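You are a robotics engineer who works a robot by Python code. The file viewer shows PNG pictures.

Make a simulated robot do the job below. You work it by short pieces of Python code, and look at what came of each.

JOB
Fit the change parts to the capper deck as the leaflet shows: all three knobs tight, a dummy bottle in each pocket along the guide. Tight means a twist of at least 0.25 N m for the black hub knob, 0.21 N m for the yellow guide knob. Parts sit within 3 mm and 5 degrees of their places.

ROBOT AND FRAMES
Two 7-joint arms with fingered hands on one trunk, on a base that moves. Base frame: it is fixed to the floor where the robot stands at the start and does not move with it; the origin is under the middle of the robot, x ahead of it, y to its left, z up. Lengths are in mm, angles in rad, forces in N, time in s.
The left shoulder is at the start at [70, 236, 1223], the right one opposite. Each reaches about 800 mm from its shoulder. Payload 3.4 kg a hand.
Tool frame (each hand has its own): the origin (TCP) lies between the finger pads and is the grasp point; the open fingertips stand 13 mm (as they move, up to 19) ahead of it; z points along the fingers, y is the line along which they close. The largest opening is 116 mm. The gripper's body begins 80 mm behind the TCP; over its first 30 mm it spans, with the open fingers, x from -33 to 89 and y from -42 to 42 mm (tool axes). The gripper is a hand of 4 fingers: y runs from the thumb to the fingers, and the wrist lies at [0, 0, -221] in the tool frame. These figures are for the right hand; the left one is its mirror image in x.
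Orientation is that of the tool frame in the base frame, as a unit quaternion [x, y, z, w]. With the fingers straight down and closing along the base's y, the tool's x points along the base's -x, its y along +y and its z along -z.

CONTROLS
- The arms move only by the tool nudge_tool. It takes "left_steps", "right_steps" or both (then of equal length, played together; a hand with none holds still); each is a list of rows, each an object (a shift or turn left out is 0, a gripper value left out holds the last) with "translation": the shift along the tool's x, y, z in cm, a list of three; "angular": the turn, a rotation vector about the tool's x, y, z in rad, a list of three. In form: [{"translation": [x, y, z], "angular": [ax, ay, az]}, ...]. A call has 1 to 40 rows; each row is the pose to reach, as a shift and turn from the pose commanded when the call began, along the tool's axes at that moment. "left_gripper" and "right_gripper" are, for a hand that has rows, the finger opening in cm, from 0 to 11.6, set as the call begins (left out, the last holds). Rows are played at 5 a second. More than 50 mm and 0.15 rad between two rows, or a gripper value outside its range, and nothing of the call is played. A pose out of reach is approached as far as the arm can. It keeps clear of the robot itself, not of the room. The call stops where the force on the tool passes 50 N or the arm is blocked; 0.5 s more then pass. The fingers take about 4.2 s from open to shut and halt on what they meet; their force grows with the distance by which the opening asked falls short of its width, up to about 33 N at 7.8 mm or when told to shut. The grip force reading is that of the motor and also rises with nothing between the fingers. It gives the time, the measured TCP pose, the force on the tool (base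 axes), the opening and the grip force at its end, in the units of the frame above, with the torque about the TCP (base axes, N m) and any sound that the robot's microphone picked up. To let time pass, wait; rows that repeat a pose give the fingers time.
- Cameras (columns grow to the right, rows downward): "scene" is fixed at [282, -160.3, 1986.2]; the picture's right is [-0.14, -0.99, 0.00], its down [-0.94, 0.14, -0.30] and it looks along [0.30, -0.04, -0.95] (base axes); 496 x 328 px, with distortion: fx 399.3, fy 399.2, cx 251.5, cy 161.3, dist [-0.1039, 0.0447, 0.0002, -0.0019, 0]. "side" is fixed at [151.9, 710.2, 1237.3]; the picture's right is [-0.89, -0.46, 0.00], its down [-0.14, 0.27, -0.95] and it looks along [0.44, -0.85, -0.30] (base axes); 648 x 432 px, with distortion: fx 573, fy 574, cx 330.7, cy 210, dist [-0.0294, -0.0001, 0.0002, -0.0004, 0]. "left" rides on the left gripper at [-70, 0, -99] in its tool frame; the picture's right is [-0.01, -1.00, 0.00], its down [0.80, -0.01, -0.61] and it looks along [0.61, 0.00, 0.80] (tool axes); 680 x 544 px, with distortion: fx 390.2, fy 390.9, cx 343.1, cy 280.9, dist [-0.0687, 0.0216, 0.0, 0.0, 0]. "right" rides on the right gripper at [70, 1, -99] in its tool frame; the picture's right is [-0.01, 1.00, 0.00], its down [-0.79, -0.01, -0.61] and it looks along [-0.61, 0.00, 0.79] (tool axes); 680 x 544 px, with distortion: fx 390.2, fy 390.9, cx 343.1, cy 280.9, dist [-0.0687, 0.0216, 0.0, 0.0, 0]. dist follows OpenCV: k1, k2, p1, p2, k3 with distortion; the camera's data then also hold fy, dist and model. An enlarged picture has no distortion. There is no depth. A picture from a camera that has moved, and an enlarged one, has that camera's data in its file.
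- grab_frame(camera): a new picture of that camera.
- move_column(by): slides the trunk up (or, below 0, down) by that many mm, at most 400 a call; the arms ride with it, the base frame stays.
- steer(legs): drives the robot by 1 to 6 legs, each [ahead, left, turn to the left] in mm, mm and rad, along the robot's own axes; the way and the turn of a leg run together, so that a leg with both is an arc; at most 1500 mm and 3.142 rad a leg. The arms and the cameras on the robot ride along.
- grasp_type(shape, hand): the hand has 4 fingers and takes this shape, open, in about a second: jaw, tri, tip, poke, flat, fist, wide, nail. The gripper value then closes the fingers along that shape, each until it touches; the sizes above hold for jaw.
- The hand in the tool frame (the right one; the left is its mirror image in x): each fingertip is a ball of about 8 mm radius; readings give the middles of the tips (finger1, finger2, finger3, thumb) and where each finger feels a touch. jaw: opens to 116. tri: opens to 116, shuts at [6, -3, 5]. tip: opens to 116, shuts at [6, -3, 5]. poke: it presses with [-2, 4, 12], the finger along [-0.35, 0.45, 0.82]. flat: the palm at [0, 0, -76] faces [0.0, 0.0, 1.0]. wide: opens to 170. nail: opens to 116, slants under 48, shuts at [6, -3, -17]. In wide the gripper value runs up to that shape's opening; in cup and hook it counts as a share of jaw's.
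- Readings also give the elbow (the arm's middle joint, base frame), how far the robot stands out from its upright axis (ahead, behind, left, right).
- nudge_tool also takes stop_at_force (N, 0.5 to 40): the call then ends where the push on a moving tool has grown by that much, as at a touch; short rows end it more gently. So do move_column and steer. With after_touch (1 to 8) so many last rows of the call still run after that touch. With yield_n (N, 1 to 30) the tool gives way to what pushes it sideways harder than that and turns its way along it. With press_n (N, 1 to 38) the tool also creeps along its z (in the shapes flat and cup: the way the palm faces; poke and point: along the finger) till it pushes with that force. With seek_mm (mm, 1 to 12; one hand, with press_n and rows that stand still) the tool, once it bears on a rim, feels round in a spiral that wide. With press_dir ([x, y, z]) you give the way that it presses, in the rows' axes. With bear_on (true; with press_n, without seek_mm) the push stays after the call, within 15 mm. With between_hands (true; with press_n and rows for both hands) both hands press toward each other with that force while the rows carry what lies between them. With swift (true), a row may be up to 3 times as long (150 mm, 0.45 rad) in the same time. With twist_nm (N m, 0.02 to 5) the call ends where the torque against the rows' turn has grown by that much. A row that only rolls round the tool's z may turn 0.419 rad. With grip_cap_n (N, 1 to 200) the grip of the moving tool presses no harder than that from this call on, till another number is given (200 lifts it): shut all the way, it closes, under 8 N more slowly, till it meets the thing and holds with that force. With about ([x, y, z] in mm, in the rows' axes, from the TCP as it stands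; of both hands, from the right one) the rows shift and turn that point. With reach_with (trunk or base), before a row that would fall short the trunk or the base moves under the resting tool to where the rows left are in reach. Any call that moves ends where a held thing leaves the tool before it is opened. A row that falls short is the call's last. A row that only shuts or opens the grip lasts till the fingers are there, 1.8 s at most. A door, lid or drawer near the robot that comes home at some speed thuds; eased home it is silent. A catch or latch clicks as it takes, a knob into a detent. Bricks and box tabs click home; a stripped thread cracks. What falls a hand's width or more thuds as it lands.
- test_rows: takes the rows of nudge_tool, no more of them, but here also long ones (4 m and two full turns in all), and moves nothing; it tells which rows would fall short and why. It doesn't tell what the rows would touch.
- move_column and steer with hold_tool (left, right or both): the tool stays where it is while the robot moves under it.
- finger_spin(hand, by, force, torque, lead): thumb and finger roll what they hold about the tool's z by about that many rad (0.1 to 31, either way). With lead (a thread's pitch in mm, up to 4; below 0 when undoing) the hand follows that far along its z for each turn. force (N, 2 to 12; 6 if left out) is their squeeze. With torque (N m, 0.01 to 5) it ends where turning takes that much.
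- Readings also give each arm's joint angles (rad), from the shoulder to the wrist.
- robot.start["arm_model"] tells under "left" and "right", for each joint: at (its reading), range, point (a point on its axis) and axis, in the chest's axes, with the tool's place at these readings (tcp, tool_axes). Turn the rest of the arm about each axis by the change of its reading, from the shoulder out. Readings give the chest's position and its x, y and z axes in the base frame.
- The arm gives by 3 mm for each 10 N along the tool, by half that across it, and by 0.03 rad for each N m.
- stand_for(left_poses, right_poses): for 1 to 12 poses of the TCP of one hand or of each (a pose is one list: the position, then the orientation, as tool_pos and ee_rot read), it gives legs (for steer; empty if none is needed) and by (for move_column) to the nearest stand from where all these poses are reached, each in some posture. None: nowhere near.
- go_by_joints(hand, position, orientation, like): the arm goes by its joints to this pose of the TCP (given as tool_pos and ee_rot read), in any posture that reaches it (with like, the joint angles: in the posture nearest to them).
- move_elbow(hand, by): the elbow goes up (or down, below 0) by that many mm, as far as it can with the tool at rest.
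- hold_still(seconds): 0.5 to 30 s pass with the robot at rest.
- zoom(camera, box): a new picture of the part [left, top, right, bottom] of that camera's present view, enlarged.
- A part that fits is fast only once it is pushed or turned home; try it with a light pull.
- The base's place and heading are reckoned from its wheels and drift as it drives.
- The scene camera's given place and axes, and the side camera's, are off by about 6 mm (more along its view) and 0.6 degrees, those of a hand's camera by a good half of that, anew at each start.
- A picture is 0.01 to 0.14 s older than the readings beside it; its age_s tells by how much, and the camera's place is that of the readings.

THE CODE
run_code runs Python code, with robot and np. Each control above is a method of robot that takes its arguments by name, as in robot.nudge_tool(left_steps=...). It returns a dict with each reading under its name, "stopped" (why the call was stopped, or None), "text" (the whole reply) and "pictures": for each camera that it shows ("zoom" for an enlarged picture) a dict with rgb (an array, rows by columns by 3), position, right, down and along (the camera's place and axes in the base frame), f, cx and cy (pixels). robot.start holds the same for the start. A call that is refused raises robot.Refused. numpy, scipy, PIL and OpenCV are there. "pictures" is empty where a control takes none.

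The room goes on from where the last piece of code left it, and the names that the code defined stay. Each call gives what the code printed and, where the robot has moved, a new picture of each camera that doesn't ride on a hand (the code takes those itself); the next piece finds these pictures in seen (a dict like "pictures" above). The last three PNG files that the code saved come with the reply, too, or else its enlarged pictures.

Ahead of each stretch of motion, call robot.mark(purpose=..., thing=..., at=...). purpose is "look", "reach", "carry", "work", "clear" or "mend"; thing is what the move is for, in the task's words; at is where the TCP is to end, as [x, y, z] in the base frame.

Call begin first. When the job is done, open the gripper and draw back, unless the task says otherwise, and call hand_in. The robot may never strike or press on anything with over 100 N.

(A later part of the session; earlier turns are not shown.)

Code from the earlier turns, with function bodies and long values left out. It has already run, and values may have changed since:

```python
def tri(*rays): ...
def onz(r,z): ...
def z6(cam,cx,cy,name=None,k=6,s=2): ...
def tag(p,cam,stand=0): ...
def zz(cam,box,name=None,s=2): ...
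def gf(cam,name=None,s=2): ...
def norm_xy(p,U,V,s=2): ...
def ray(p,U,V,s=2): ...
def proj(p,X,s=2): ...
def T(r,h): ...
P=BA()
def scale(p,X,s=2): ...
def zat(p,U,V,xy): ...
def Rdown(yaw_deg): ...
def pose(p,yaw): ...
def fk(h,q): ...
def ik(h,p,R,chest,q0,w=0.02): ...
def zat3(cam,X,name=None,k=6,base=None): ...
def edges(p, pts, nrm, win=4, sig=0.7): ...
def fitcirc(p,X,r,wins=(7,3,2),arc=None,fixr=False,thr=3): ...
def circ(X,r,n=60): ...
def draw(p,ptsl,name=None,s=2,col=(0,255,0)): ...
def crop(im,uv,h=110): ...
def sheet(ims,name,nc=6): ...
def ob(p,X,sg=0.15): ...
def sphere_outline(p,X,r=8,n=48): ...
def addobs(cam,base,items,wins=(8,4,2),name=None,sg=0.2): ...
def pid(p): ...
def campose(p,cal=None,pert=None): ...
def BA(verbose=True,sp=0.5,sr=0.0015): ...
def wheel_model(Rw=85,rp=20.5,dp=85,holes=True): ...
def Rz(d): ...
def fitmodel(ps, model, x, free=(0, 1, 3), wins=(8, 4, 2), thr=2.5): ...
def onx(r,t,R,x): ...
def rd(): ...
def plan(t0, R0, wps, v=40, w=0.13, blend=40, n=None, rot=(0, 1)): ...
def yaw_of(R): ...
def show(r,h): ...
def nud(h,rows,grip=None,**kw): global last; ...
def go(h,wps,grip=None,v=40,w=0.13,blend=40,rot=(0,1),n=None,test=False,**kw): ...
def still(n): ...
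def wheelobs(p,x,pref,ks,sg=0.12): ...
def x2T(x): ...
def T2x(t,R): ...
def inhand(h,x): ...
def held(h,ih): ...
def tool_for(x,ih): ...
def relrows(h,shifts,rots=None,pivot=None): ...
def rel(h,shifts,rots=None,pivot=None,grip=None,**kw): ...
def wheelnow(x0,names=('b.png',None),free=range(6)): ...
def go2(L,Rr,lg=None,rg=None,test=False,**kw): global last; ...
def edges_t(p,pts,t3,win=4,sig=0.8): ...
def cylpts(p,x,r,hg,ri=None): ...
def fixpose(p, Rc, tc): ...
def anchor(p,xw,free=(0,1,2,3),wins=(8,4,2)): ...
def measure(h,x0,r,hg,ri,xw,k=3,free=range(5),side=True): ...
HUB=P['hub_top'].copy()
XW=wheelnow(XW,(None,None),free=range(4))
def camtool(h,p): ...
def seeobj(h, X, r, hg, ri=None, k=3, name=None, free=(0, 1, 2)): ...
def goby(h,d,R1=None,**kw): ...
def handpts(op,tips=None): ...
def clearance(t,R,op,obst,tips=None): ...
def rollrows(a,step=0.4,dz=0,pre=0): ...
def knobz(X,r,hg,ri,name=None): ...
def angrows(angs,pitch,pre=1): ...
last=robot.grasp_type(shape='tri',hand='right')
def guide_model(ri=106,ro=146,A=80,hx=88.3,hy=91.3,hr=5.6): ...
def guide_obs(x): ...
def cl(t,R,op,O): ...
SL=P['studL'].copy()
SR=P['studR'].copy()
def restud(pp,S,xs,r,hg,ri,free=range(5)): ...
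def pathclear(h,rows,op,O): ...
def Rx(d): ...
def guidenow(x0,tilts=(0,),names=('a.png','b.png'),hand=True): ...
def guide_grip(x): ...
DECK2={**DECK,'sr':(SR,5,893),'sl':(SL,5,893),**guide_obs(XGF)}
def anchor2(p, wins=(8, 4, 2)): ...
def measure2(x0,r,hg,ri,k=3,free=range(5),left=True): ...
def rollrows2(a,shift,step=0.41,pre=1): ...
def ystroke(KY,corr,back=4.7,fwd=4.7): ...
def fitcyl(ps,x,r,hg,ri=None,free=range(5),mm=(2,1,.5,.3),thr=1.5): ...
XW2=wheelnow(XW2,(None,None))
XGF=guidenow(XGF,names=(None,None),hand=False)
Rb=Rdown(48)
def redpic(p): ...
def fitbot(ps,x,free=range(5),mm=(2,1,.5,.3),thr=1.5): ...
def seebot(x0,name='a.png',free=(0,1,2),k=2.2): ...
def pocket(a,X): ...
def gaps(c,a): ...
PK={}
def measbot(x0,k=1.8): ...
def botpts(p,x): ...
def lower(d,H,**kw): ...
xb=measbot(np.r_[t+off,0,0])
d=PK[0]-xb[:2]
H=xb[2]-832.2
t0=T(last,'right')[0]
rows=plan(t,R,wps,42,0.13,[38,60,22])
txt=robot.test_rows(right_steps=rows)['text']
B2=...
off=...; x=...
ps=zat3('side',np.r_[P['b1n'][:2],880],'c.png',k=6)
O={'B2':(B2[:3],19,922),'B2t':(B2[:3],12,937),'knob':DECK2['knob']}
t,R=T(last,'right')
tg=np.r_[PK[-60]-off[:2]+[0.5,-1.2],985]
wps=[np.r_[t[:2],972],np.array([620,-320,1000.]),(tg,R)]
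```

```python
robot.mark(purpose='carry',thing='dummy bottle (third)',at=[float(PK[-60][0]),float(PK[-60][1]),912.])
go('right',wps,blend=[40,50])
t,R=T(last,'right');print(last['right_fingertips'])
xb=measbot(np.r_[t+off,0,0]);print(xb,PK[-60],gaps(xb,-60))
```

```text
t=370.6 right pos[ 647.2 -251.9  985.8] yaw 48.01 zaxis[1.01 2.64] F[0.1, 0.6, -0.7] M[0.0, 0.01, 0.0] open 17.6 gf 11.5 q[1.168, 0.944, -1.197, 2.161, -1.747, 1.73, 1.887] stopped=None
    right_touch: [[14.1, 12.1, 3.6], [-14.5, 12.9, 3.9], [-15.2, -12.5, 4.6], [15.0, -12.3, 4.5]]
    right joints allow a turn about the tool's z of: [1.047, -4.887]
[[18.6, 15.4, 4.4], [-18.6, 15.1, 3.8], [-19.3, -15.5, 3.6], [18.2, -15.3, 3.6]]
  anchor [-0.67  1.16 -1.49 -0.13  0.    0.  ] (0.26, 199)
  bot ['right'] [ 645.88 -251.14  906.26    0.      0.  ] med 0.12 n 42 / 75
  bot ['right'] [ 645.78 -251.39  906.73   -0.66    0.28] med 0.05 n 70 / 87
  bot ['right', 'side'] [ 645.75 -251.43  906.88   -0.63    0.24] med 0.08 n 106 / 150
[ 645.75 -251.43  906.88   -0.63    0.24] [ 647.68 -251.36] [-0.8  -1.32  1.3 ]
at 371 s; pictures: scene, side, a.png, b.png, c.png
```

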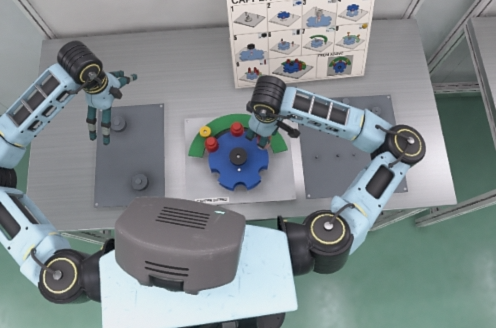

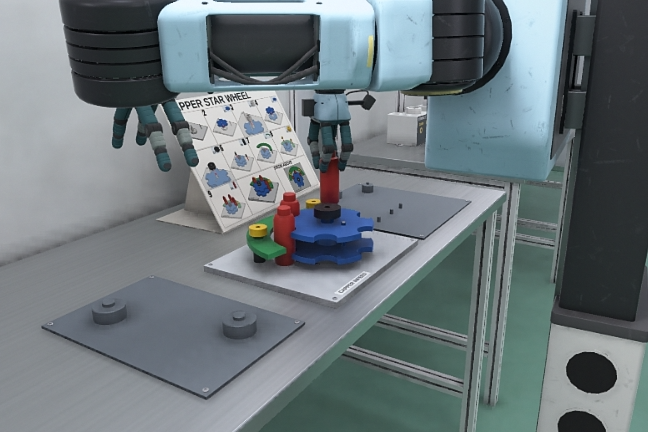

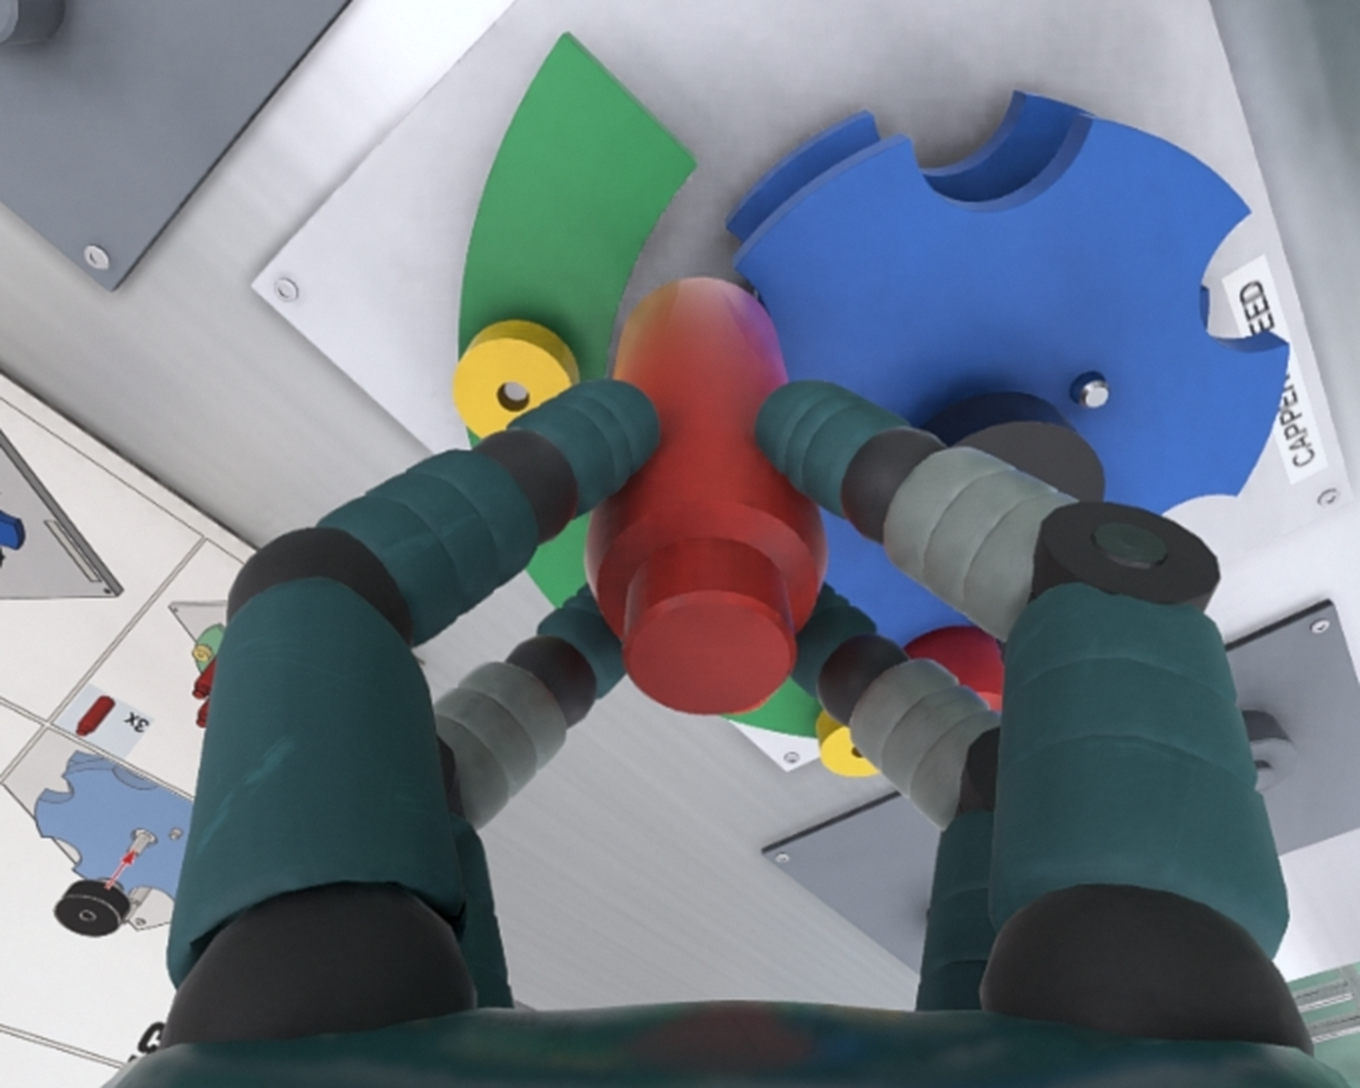

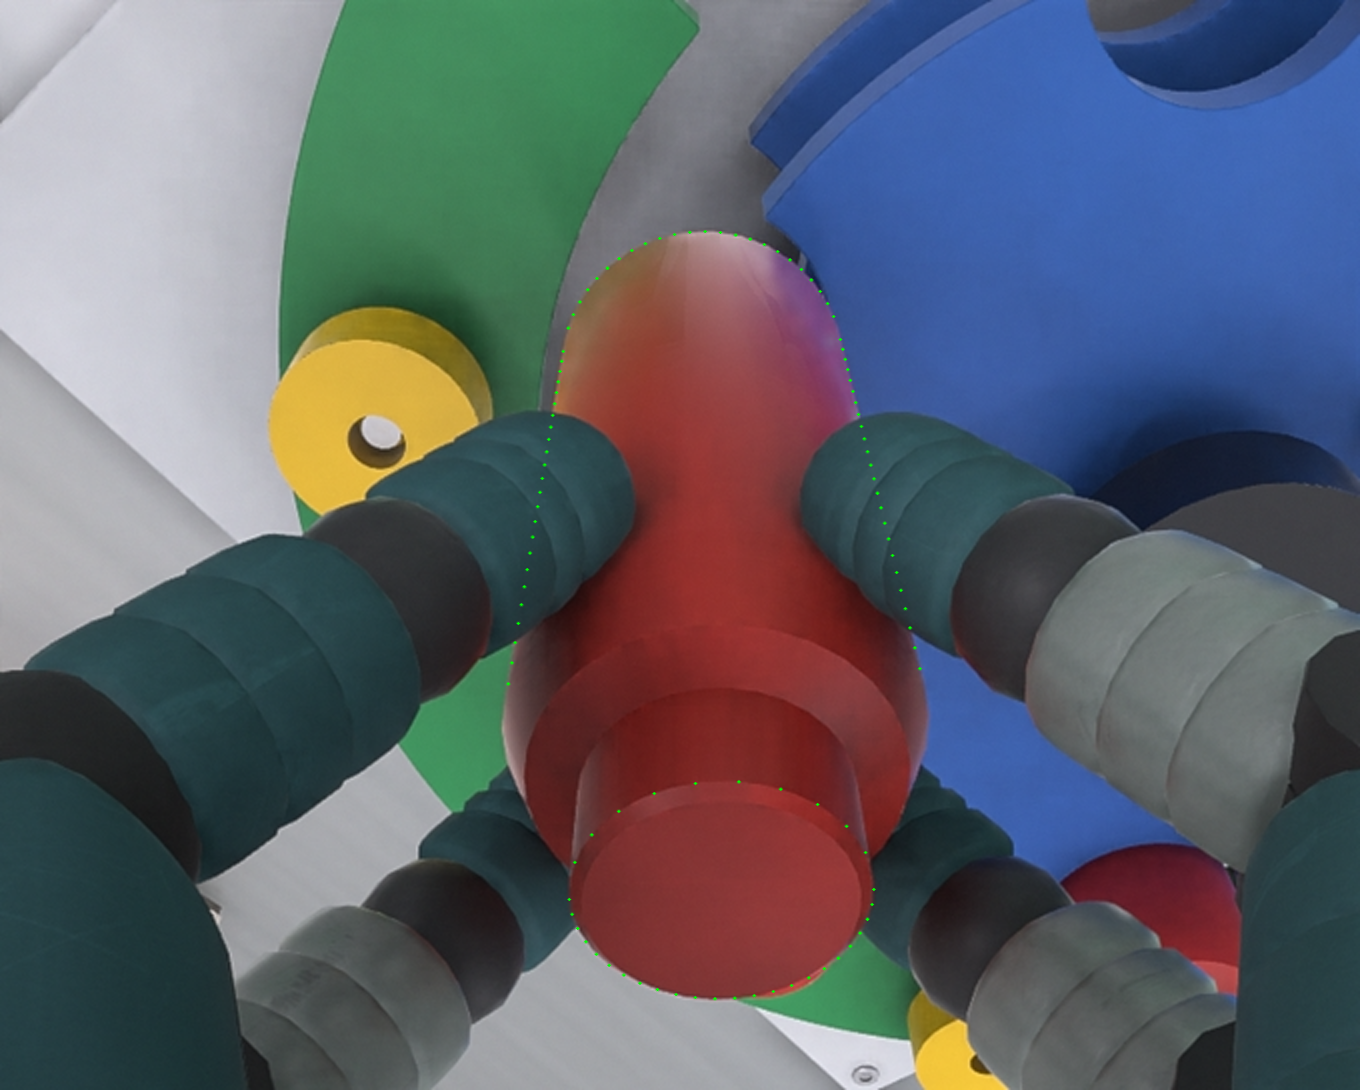

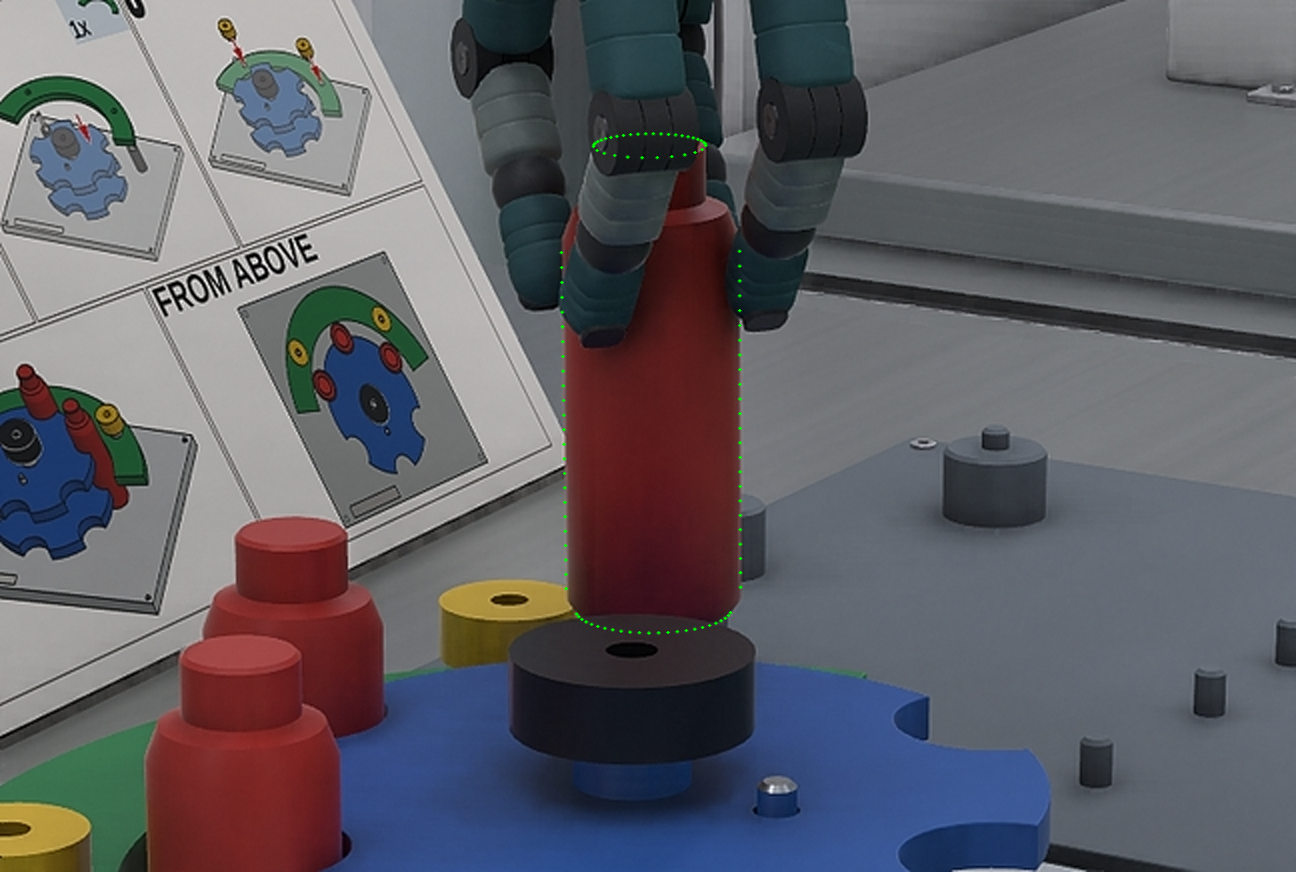

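```python
d=PK[-60]-xb[:2]-[0.1,0.3];H=xb[2]-832.2;print(d,H)
t0=T(last,'right')[0]
lower(d,H)
print(last['right_fingertips'],T(last,'right')[0]-t0)
xb2=measbot(np.r_[PK[-60],xb[2]-(t0[2]-T(last,'right')[0][2]),0,0]);print(xb2)
```

```text
[ 1.83 -0.23] 74.68498811899508
t=374.7 right pos[ 647.8 -252.4  910.6] yaw 48.16 zaxis[3.65 1.63] F[0.9, 0.2, 0.6] M[0.04, -0.04, 0.03] open 18.0 gf 12.1 q[1.037, 0.934, -1.295, 2.101, -1.923, 1.583, 1.848] stopped=None
    right_touch: [[13.7, 11.8, 4.2], [-13.5, 12.2, 4.4], [-15.1, -12.7, 4.3], [15.0, -12.1, 3.9]]
    right joints allow a turn about the tool's z of: [1.222, -4.887]
[[18.6, 15.4, 4.4], [-18.4, 16.4, 4.0], [-19.3, -15.5, 3.6], [18.2, -15.3, 3.6]] [  0.6  -0.5 -75.2]
  anchor [1.14 0.37 0.92 0.2  0.   0.  ] (0.27, 160)
  bot ['right'] [ 647.17 -250.97  831.68    0.      0.  ] med 0.13 n 41 / 78
  bot ['right'] [ 646.55 -251.4   831.71   -0.24    0.34] med 0.05 n 47 / 62
  bot ['right', 'side'] [ 647.24 -252.25  831.76   -0.71   -0.07] med 0.1 n 64 / 102
[ 647.24 -252.25  831.76   -0.71   -0.07]
at 375 s; pictures: scene, side, a.png, b.png, c.png
```

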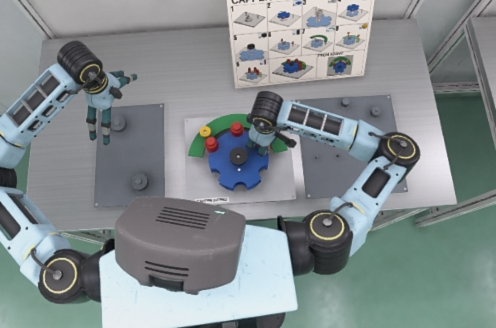

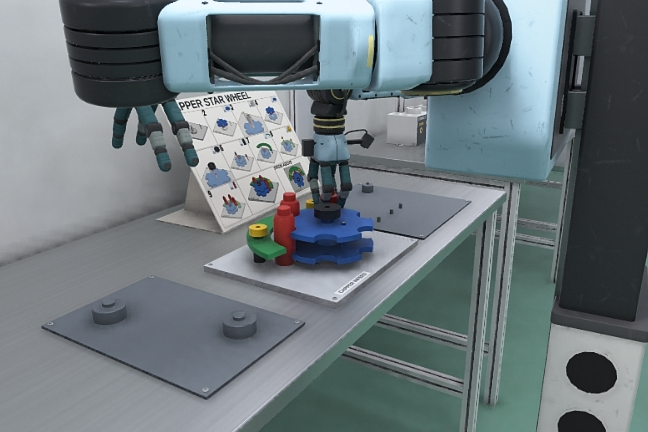

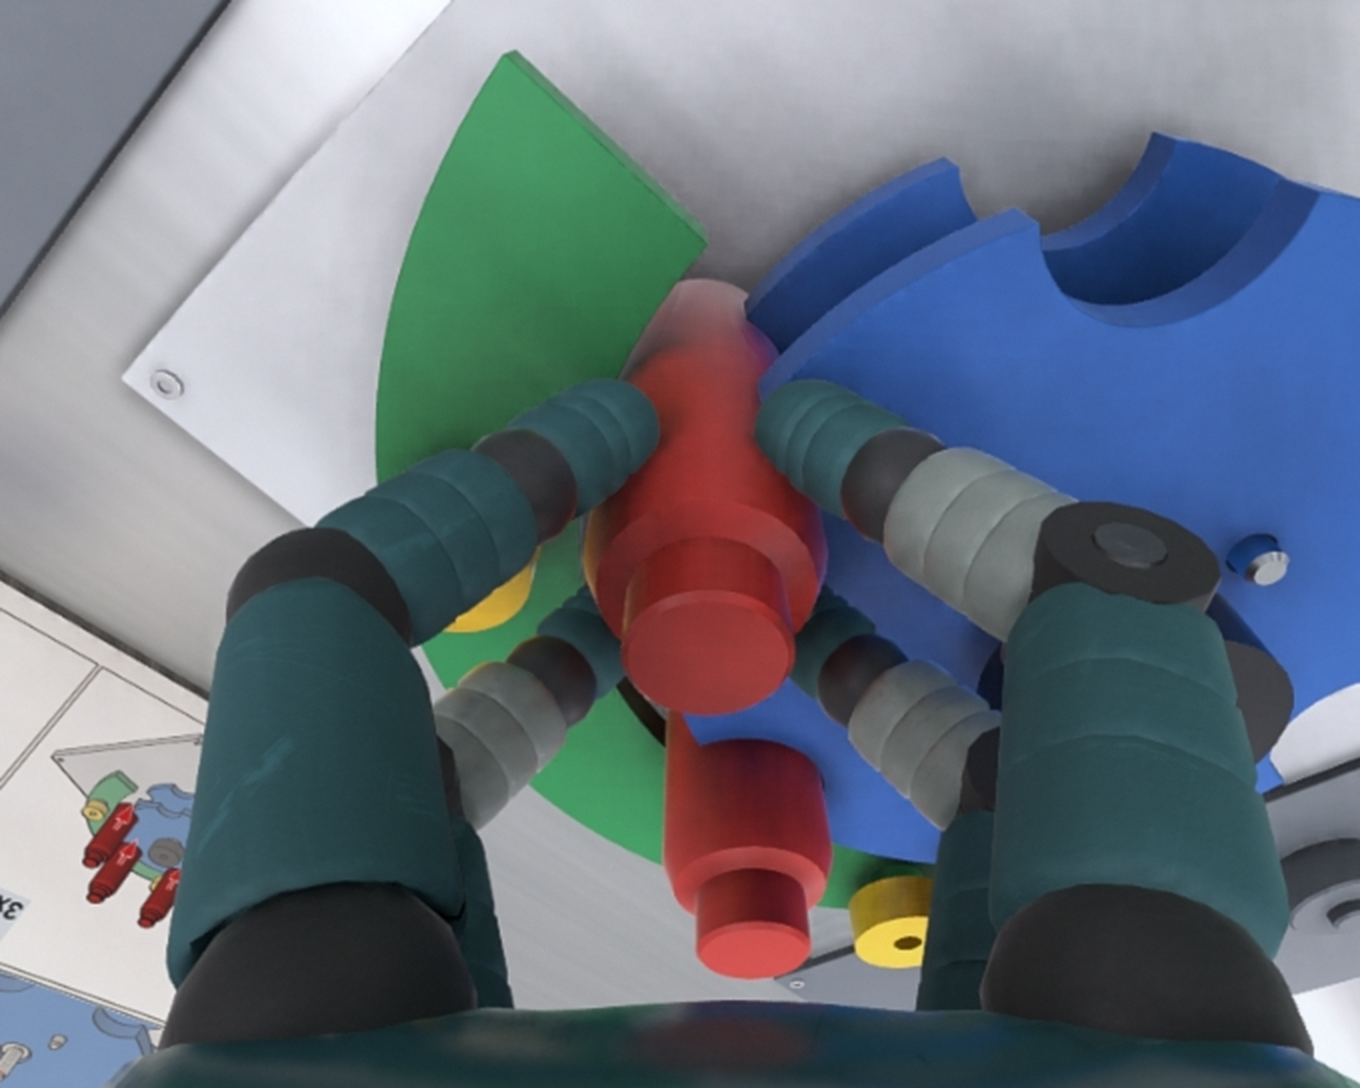

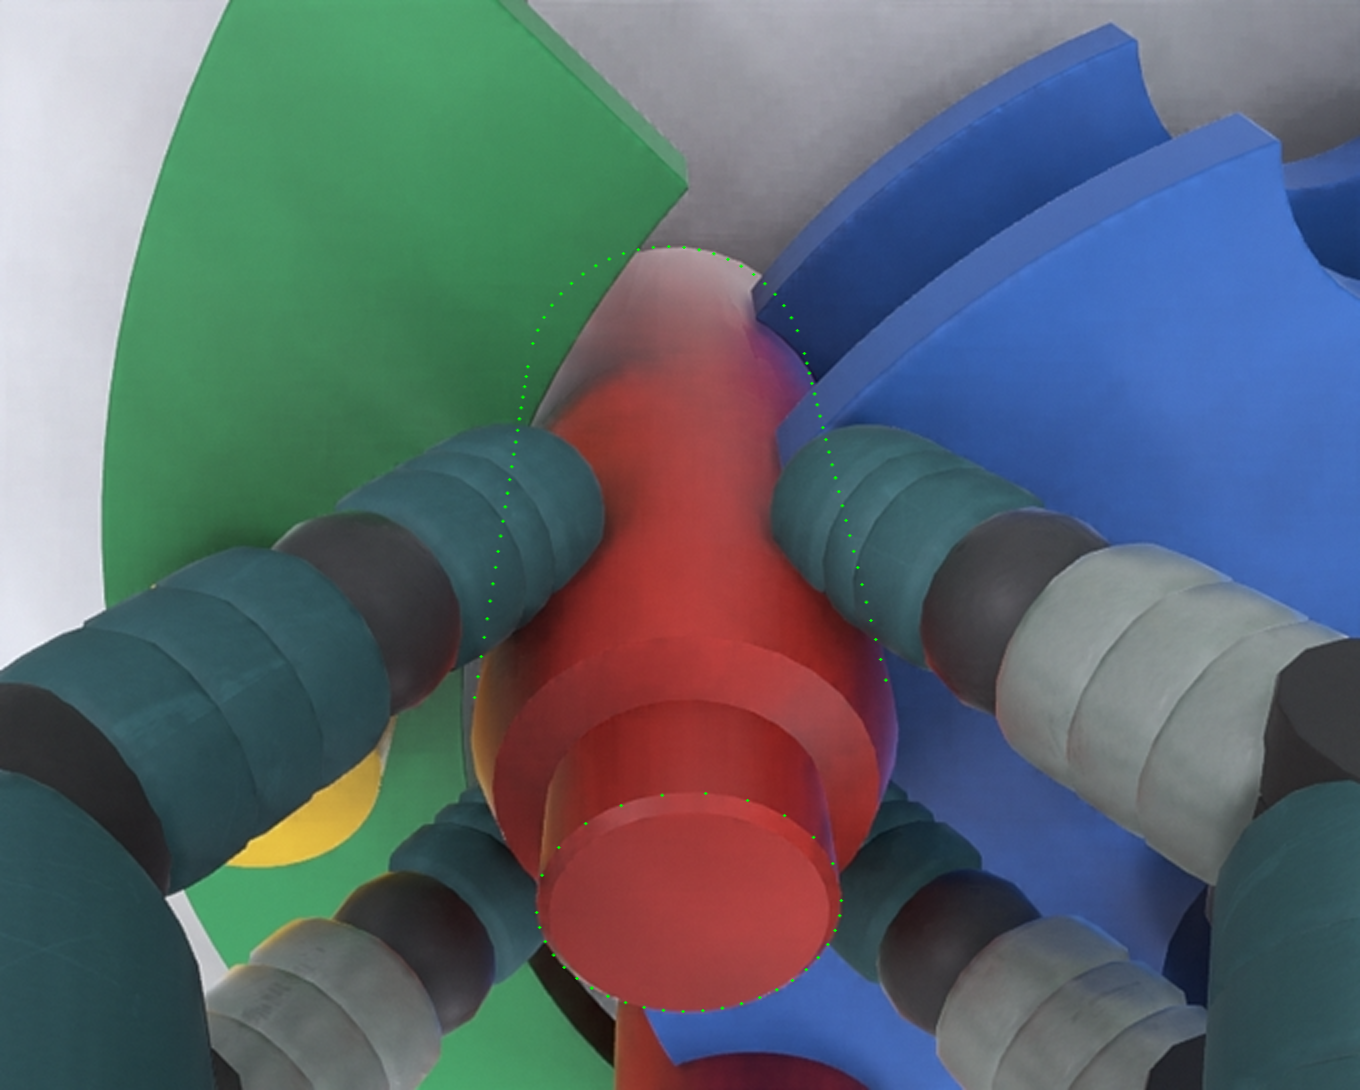

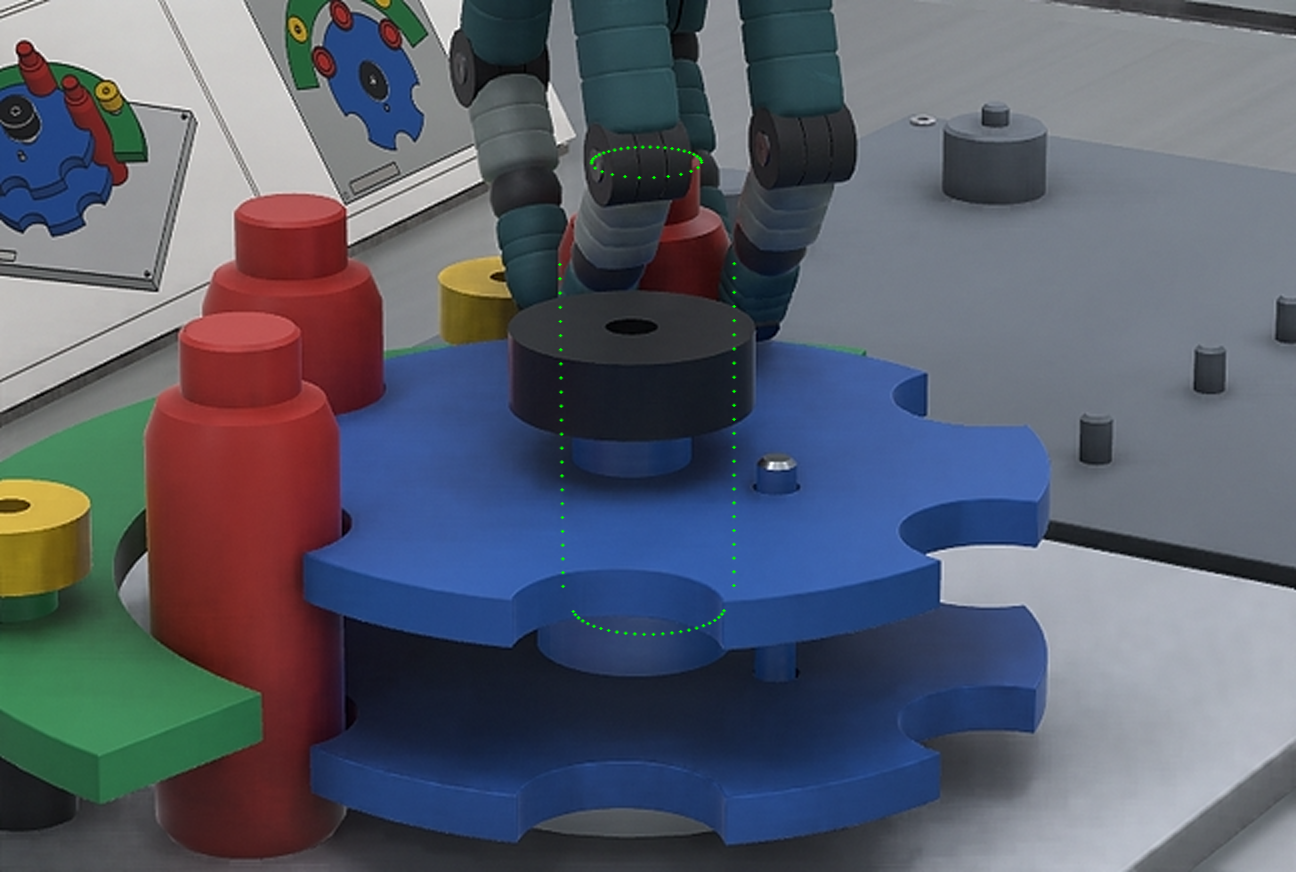

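```python
t,R=T(last,'right')
tg=np.array([625,-420,1045.])
wps=[np.r_[t[:2],1000],(tg,R)]
txt=robot.test_rows(right_steps=plan(t,R,wps,40,0.13,45))['text'];print(txt)
assert txt.startswith('every row')
robot.mark(purpose='clear',thing='dummy bottle (third)',at=[float(a) for a in tg])
nud('right',still(1),grip=38)
print(last['right_fingertips'])
assert last['right_opening']>32
go('right',wps,grip=46,blend=45)
ps=zat3('side',np.r_[660,-175,885],'a.png',k=4);pc=zat3('scene',np.r_[650,-178,885],'b.png',k=4)
res={}
for a in (60,0,-60):
    p1=zat3('side',np.r_[PK[a],890],k=6);p2=zat3('scene',np.r_[PK[a],900],k=6)
    res[a]=fitbot([p1,p2],np.r_[PK[a],832.3,0,0],free=(0,1,2))
    th=np.radians(-4.39+a);print(a,'off nominal',res[a][:2]-(HUB[:2]+85*np.array([np.cos(th),np.sin(th)])),'foot z',res[a][2])
wheelnow(XW2,names=(None,None));wheelnow(XW,names=(None,None),free=range(4));guidenow(XGF,names=(None,None),hand=False)
z6('scene',300,45,'c.png',k=3.2)
print(last['text'][:900])
```

```text
every row is in reach
right fingertips at the last pose, as now bent (base frame): [[601.0, -423.0, 1041.0], [626.0, -395.0, 1041.0], [649.0, -415.0, 1041.0], [623.0, -443.0, 1041.0]]
t=376.1 right pos[ 648.  -252.5  910.3] yaw 48.01 zaxis[1.83 0.81] F[0.6, -0.9, 0.1] M[-0.03, -0.04, 0.06] open 39.1 gf 0.0 q[1.037, 0.934, -1.295, 2.1, -1.925, 1.581, 1.847] stopped=None
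    left_mean force: [-0.23, -0.06, -0.05]
    right_mean force: [0.04, -0.09, 0.29]
    right joints allow a turn about the tool's z of: [1.222, -4.887]
[[18.9, 26.7, 3.6], [-18.9, 27.2, 3.3], [-19.0, -26.9, 3.1], [18.4, -28.0, 5.0]]
t=378.4 right pos[ 624.7 -419.4 1044.9] yaw 48.01 zaxis[3.65 1.63] F[0.1, 0.4, -0.8] M[-0.01, -0.01, 0.0] open 46.7 gf 0.1 q[1.148, 1.51, -0.997, 2.175, -1.506, 1.705, 1.389] stopped=None
    right joints allow a turn about the tool's z of: [1.571, -4.363]
  bot ['side', 'scene'] [ 661.32 -104.75  831.99    0.      0.  ] med 0.07 n 96 / 129
60 off nominal [ 1.58 -0.33] foot z 831.9919913325276
  bot ['side', 'scene'] [ 695.53 -182.06  832.49    0.      0.  ] med 0.12 n 56 / 93
0 off nominal [-0.94 -0.98] foot z 832.4932653409329
  bot ['side', 'scene'] [ 647.44 -251.33  832.36    0.      0.  ] med 0.12 n 59 / 89
-60 off nominal [-1.03 -0.11] foot z 832.3631888221445
wheel [ 611.74 -174.59  895.74  175.14    0.03    0.02] (0.24, 369) hub [ 611.72 -174.57  914.36]
wheel [ 611.71 -174.92  855.98  175.27    0.01   -0.05] (0.31, 197) hub [ 611.72 -174.57  914.36]
guide [ 611.74 -173.8   875.75  355.48    0.09    0.01] (0.23, 230)
  hole bottoms [array([706.96, -89.73, 865.85]), array([ 692.58, -271.76,  865.58])]
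time: 378.4
left_tool_pos: [738.7, 116.7, 1058.1]
left_ee_rot: [-0.538, 0.843, 0.001, -0.002]
left_ft_force: [0.2, -0.5, -0.2]
left_wrist_torque: [0.0, 0.02, 0.0]
left_opening: 164.1
left_gripper_force: 0.0
left_shape: wide
left_fingertips: [[-18.9, 88.5, -10.2], [18.7, 90.9, -11.1], [19.2, -91.3, -10.3], [-18.0, -90.0, -10.3]]
left_joint angles: [1.527, 0.805, -1.349, 1.742, -1.569, 1.761, 0.503]
left_elbow: [537.3, 339.5, 1223.9]
right_tool_pos: [624.7, -419.4, 1044.9]
right_ee_rot: [-0.407, 0.914, 0.0, 0.002]
right_ft_force: [0.1, 0.4, -0.8]
right_wrist_torque: [-0.01, -0.01, 0.0]
right_opening: 46.7
right_gripper_force: 0.1
right_shape: tri
right_fingertips: [[19.1, 30.8, 4.5], [-19.0, 31.6, 4.5], [-19.2, -30.4, 3.8], [17.6, -30.9, 5.5]]
right_joint angles: [1.148, 1.51, -0.997, 2.175, -1.506, 1.705, 1.389]
right_elbow: [365.2, -579.1, 1221.9]
right joints allow a turn about the tool
at 378 s; pictures: scene, side, a.png, b.png, c.png
```

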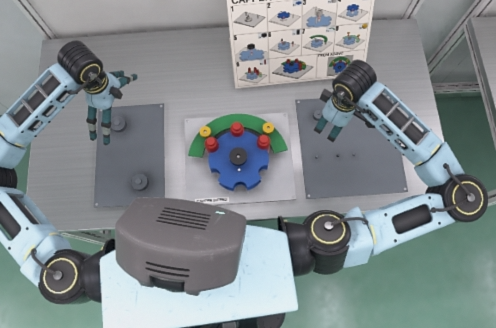

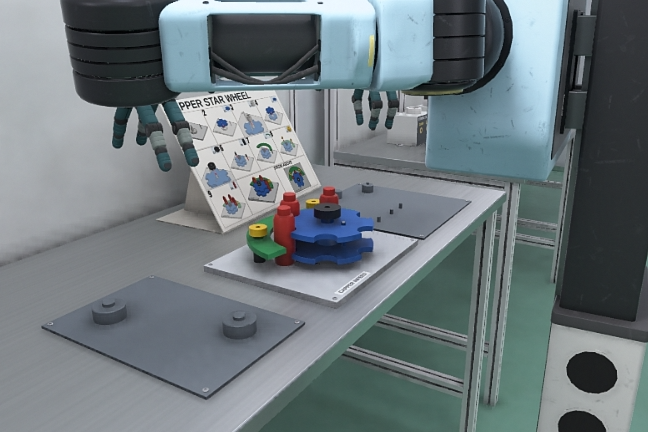

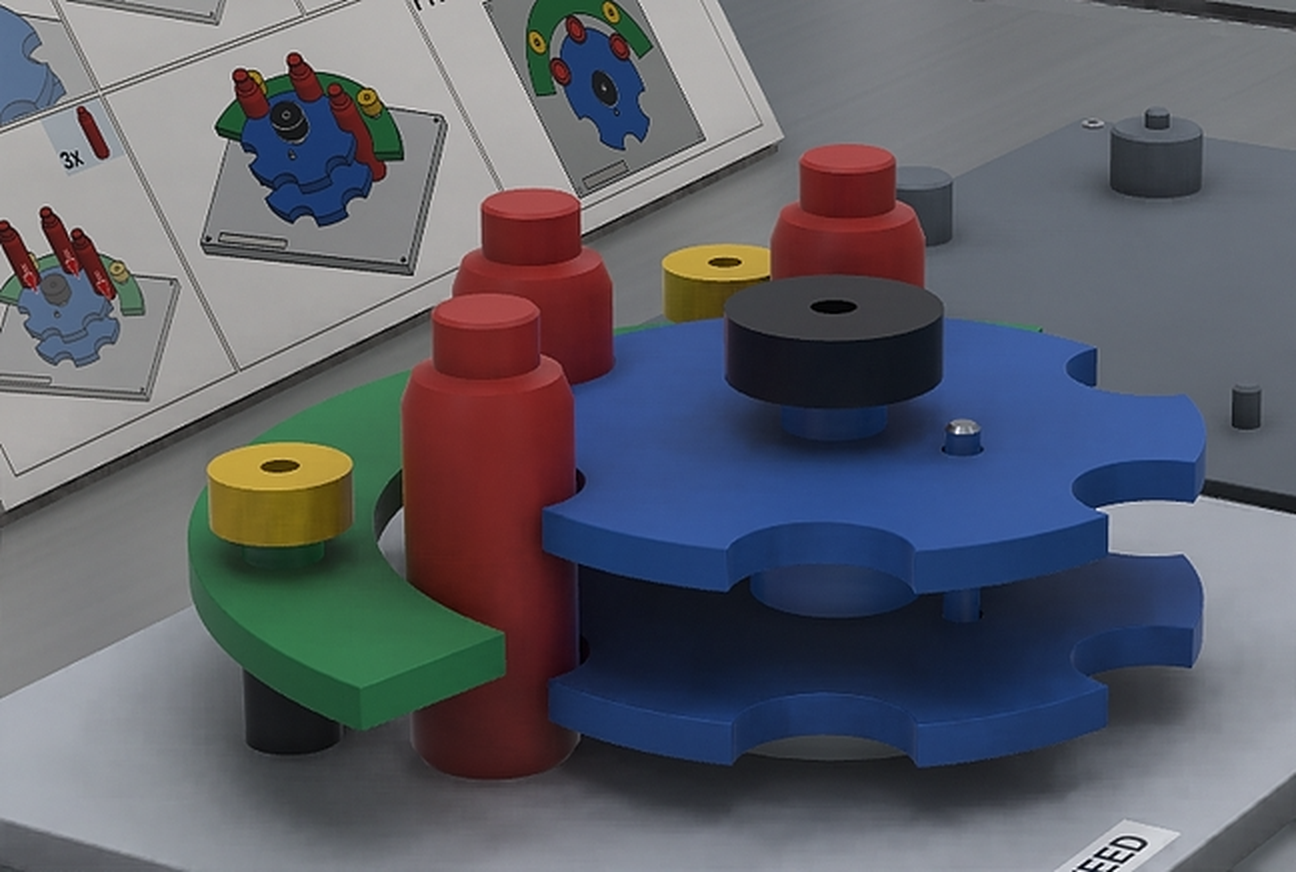

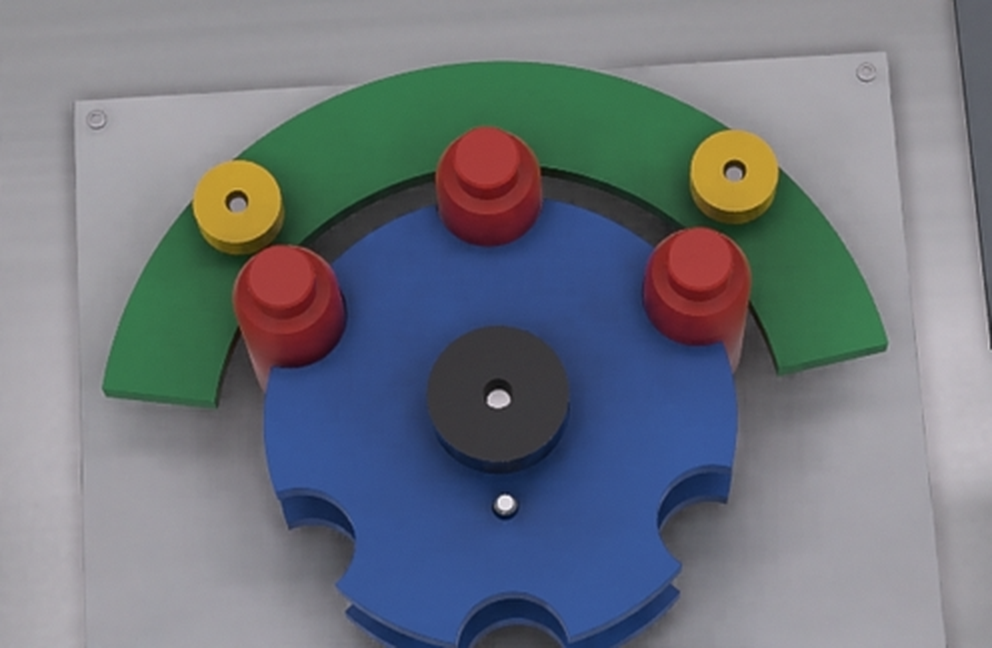

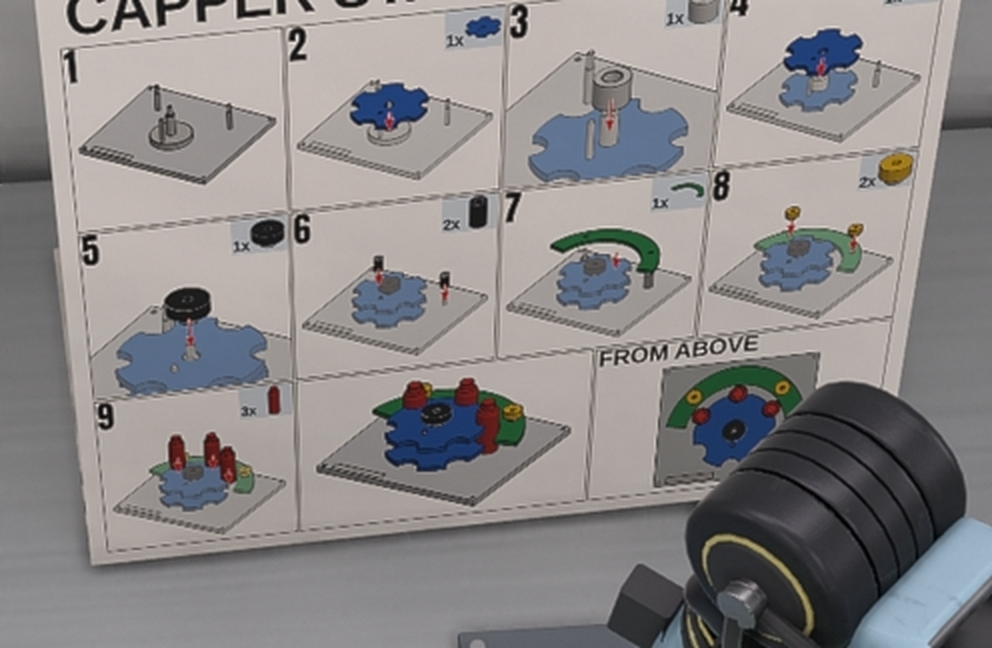

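```python
print(knobz(np.r_[HUB[:2],923.6],25,16,5,'a.png'))
print(knobz(np.r_[SL[:2],896.8],16,14,4,'b.png'))
print(knobz(np.r_[SR[:2],896.7],16,14,4,'c.png'))
```

```text
cyl ['side'] [ 611.72 -174.57  923.75    0.      0.  ] med 0.07 n 108 / 141
[ 611.72 -174.57  923.75]
  cyl ['side'] [706.63 -90.4  896.85   0.     0.  ] med 0.07 n 90 / 106
[706.63 -90.4  896.85]
  cyl ['side'] [ 692.73 -272.29  896.82    0.      0.  ] med 0.08 n 68 / 88
[ 692.73 -272.29  896.82]
at 378 s; pictures: a.png, b.png, c.png
```

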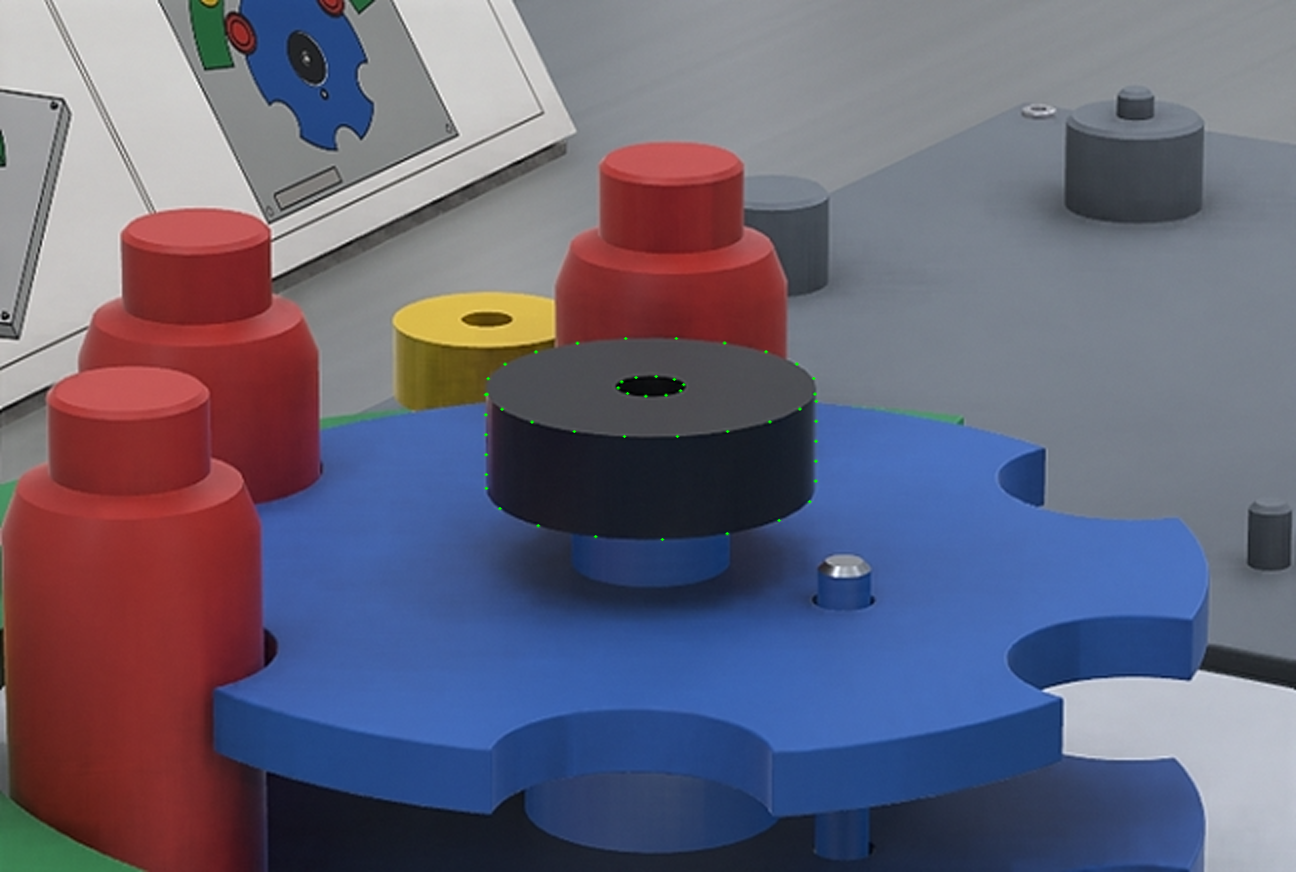

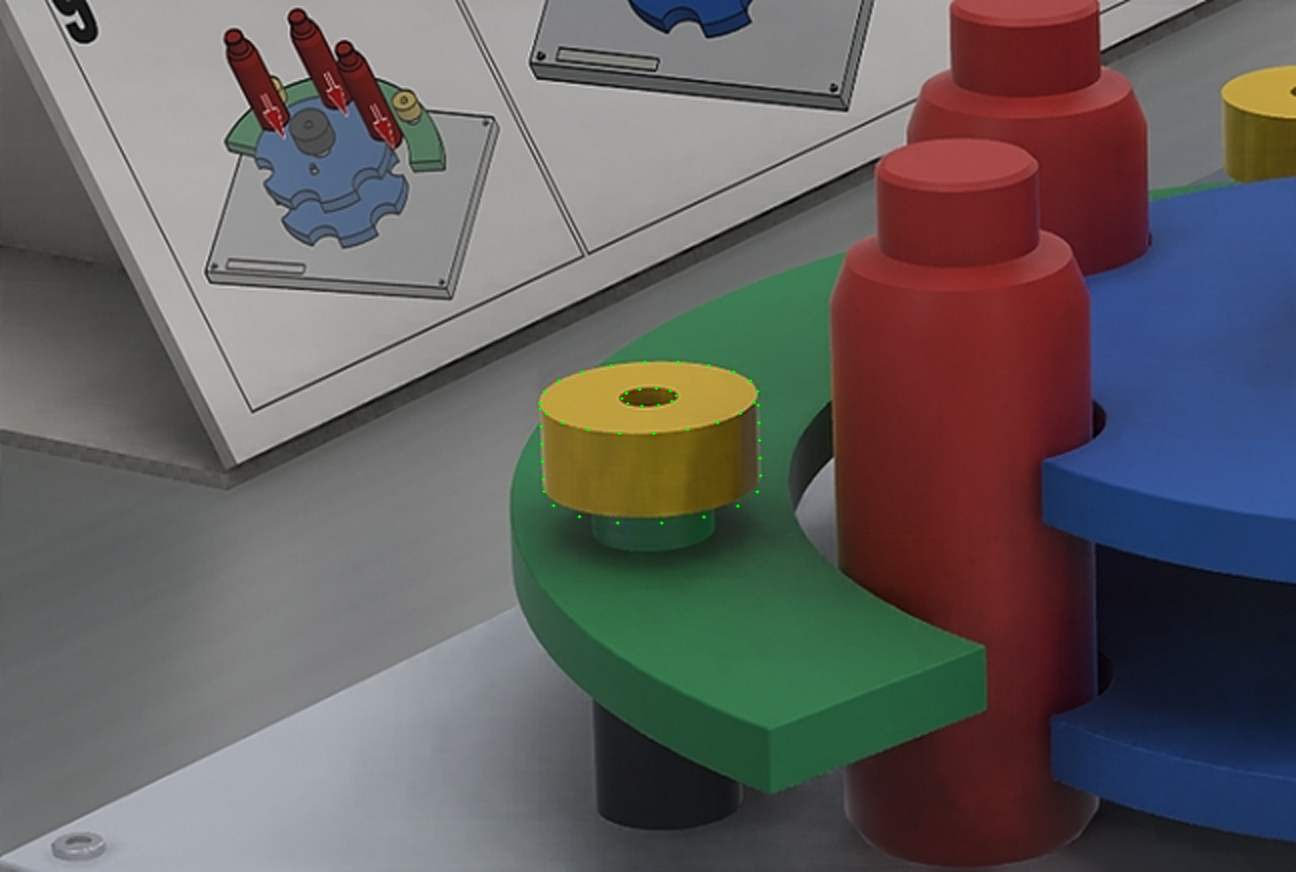

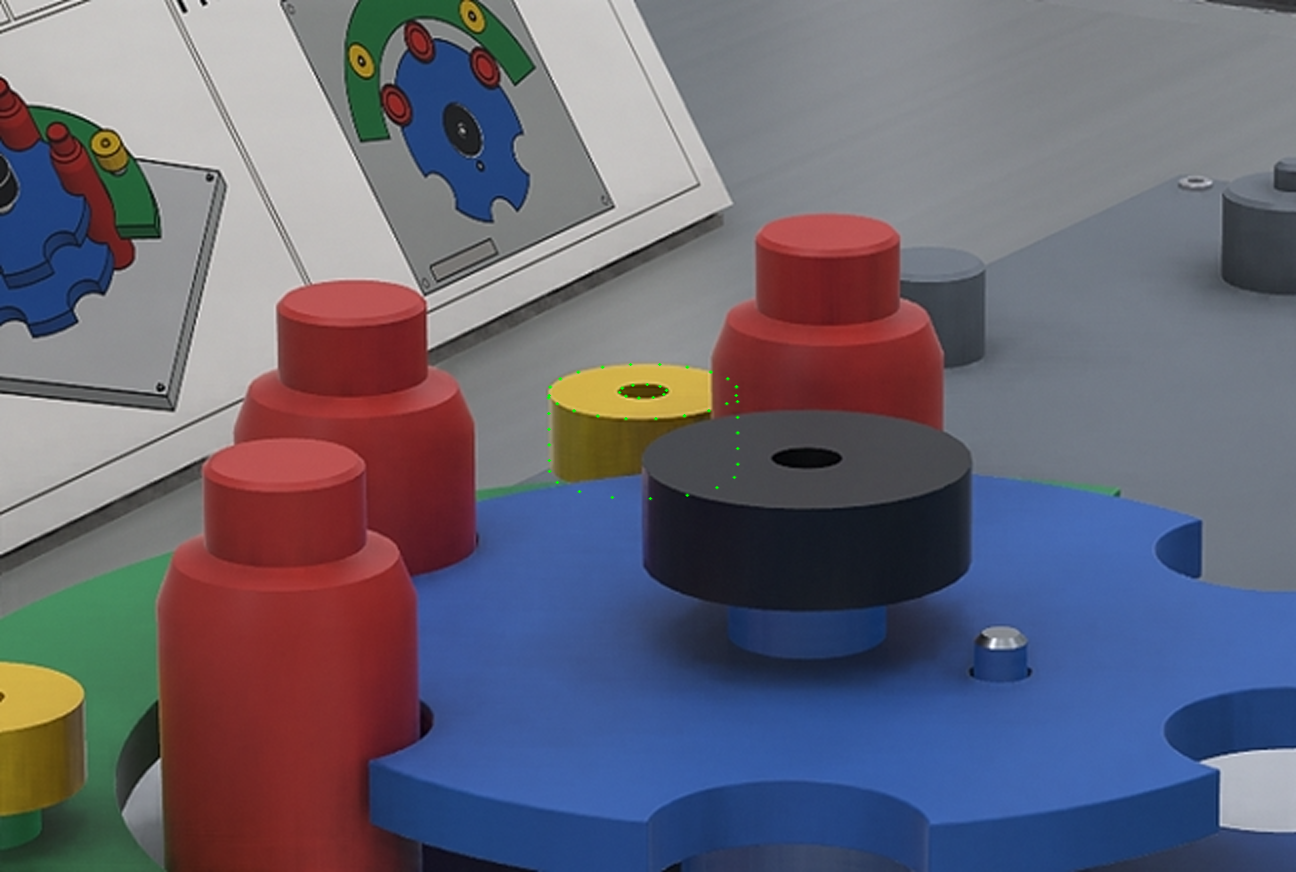

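Request:
hand_in()

```text
Handed in.
```

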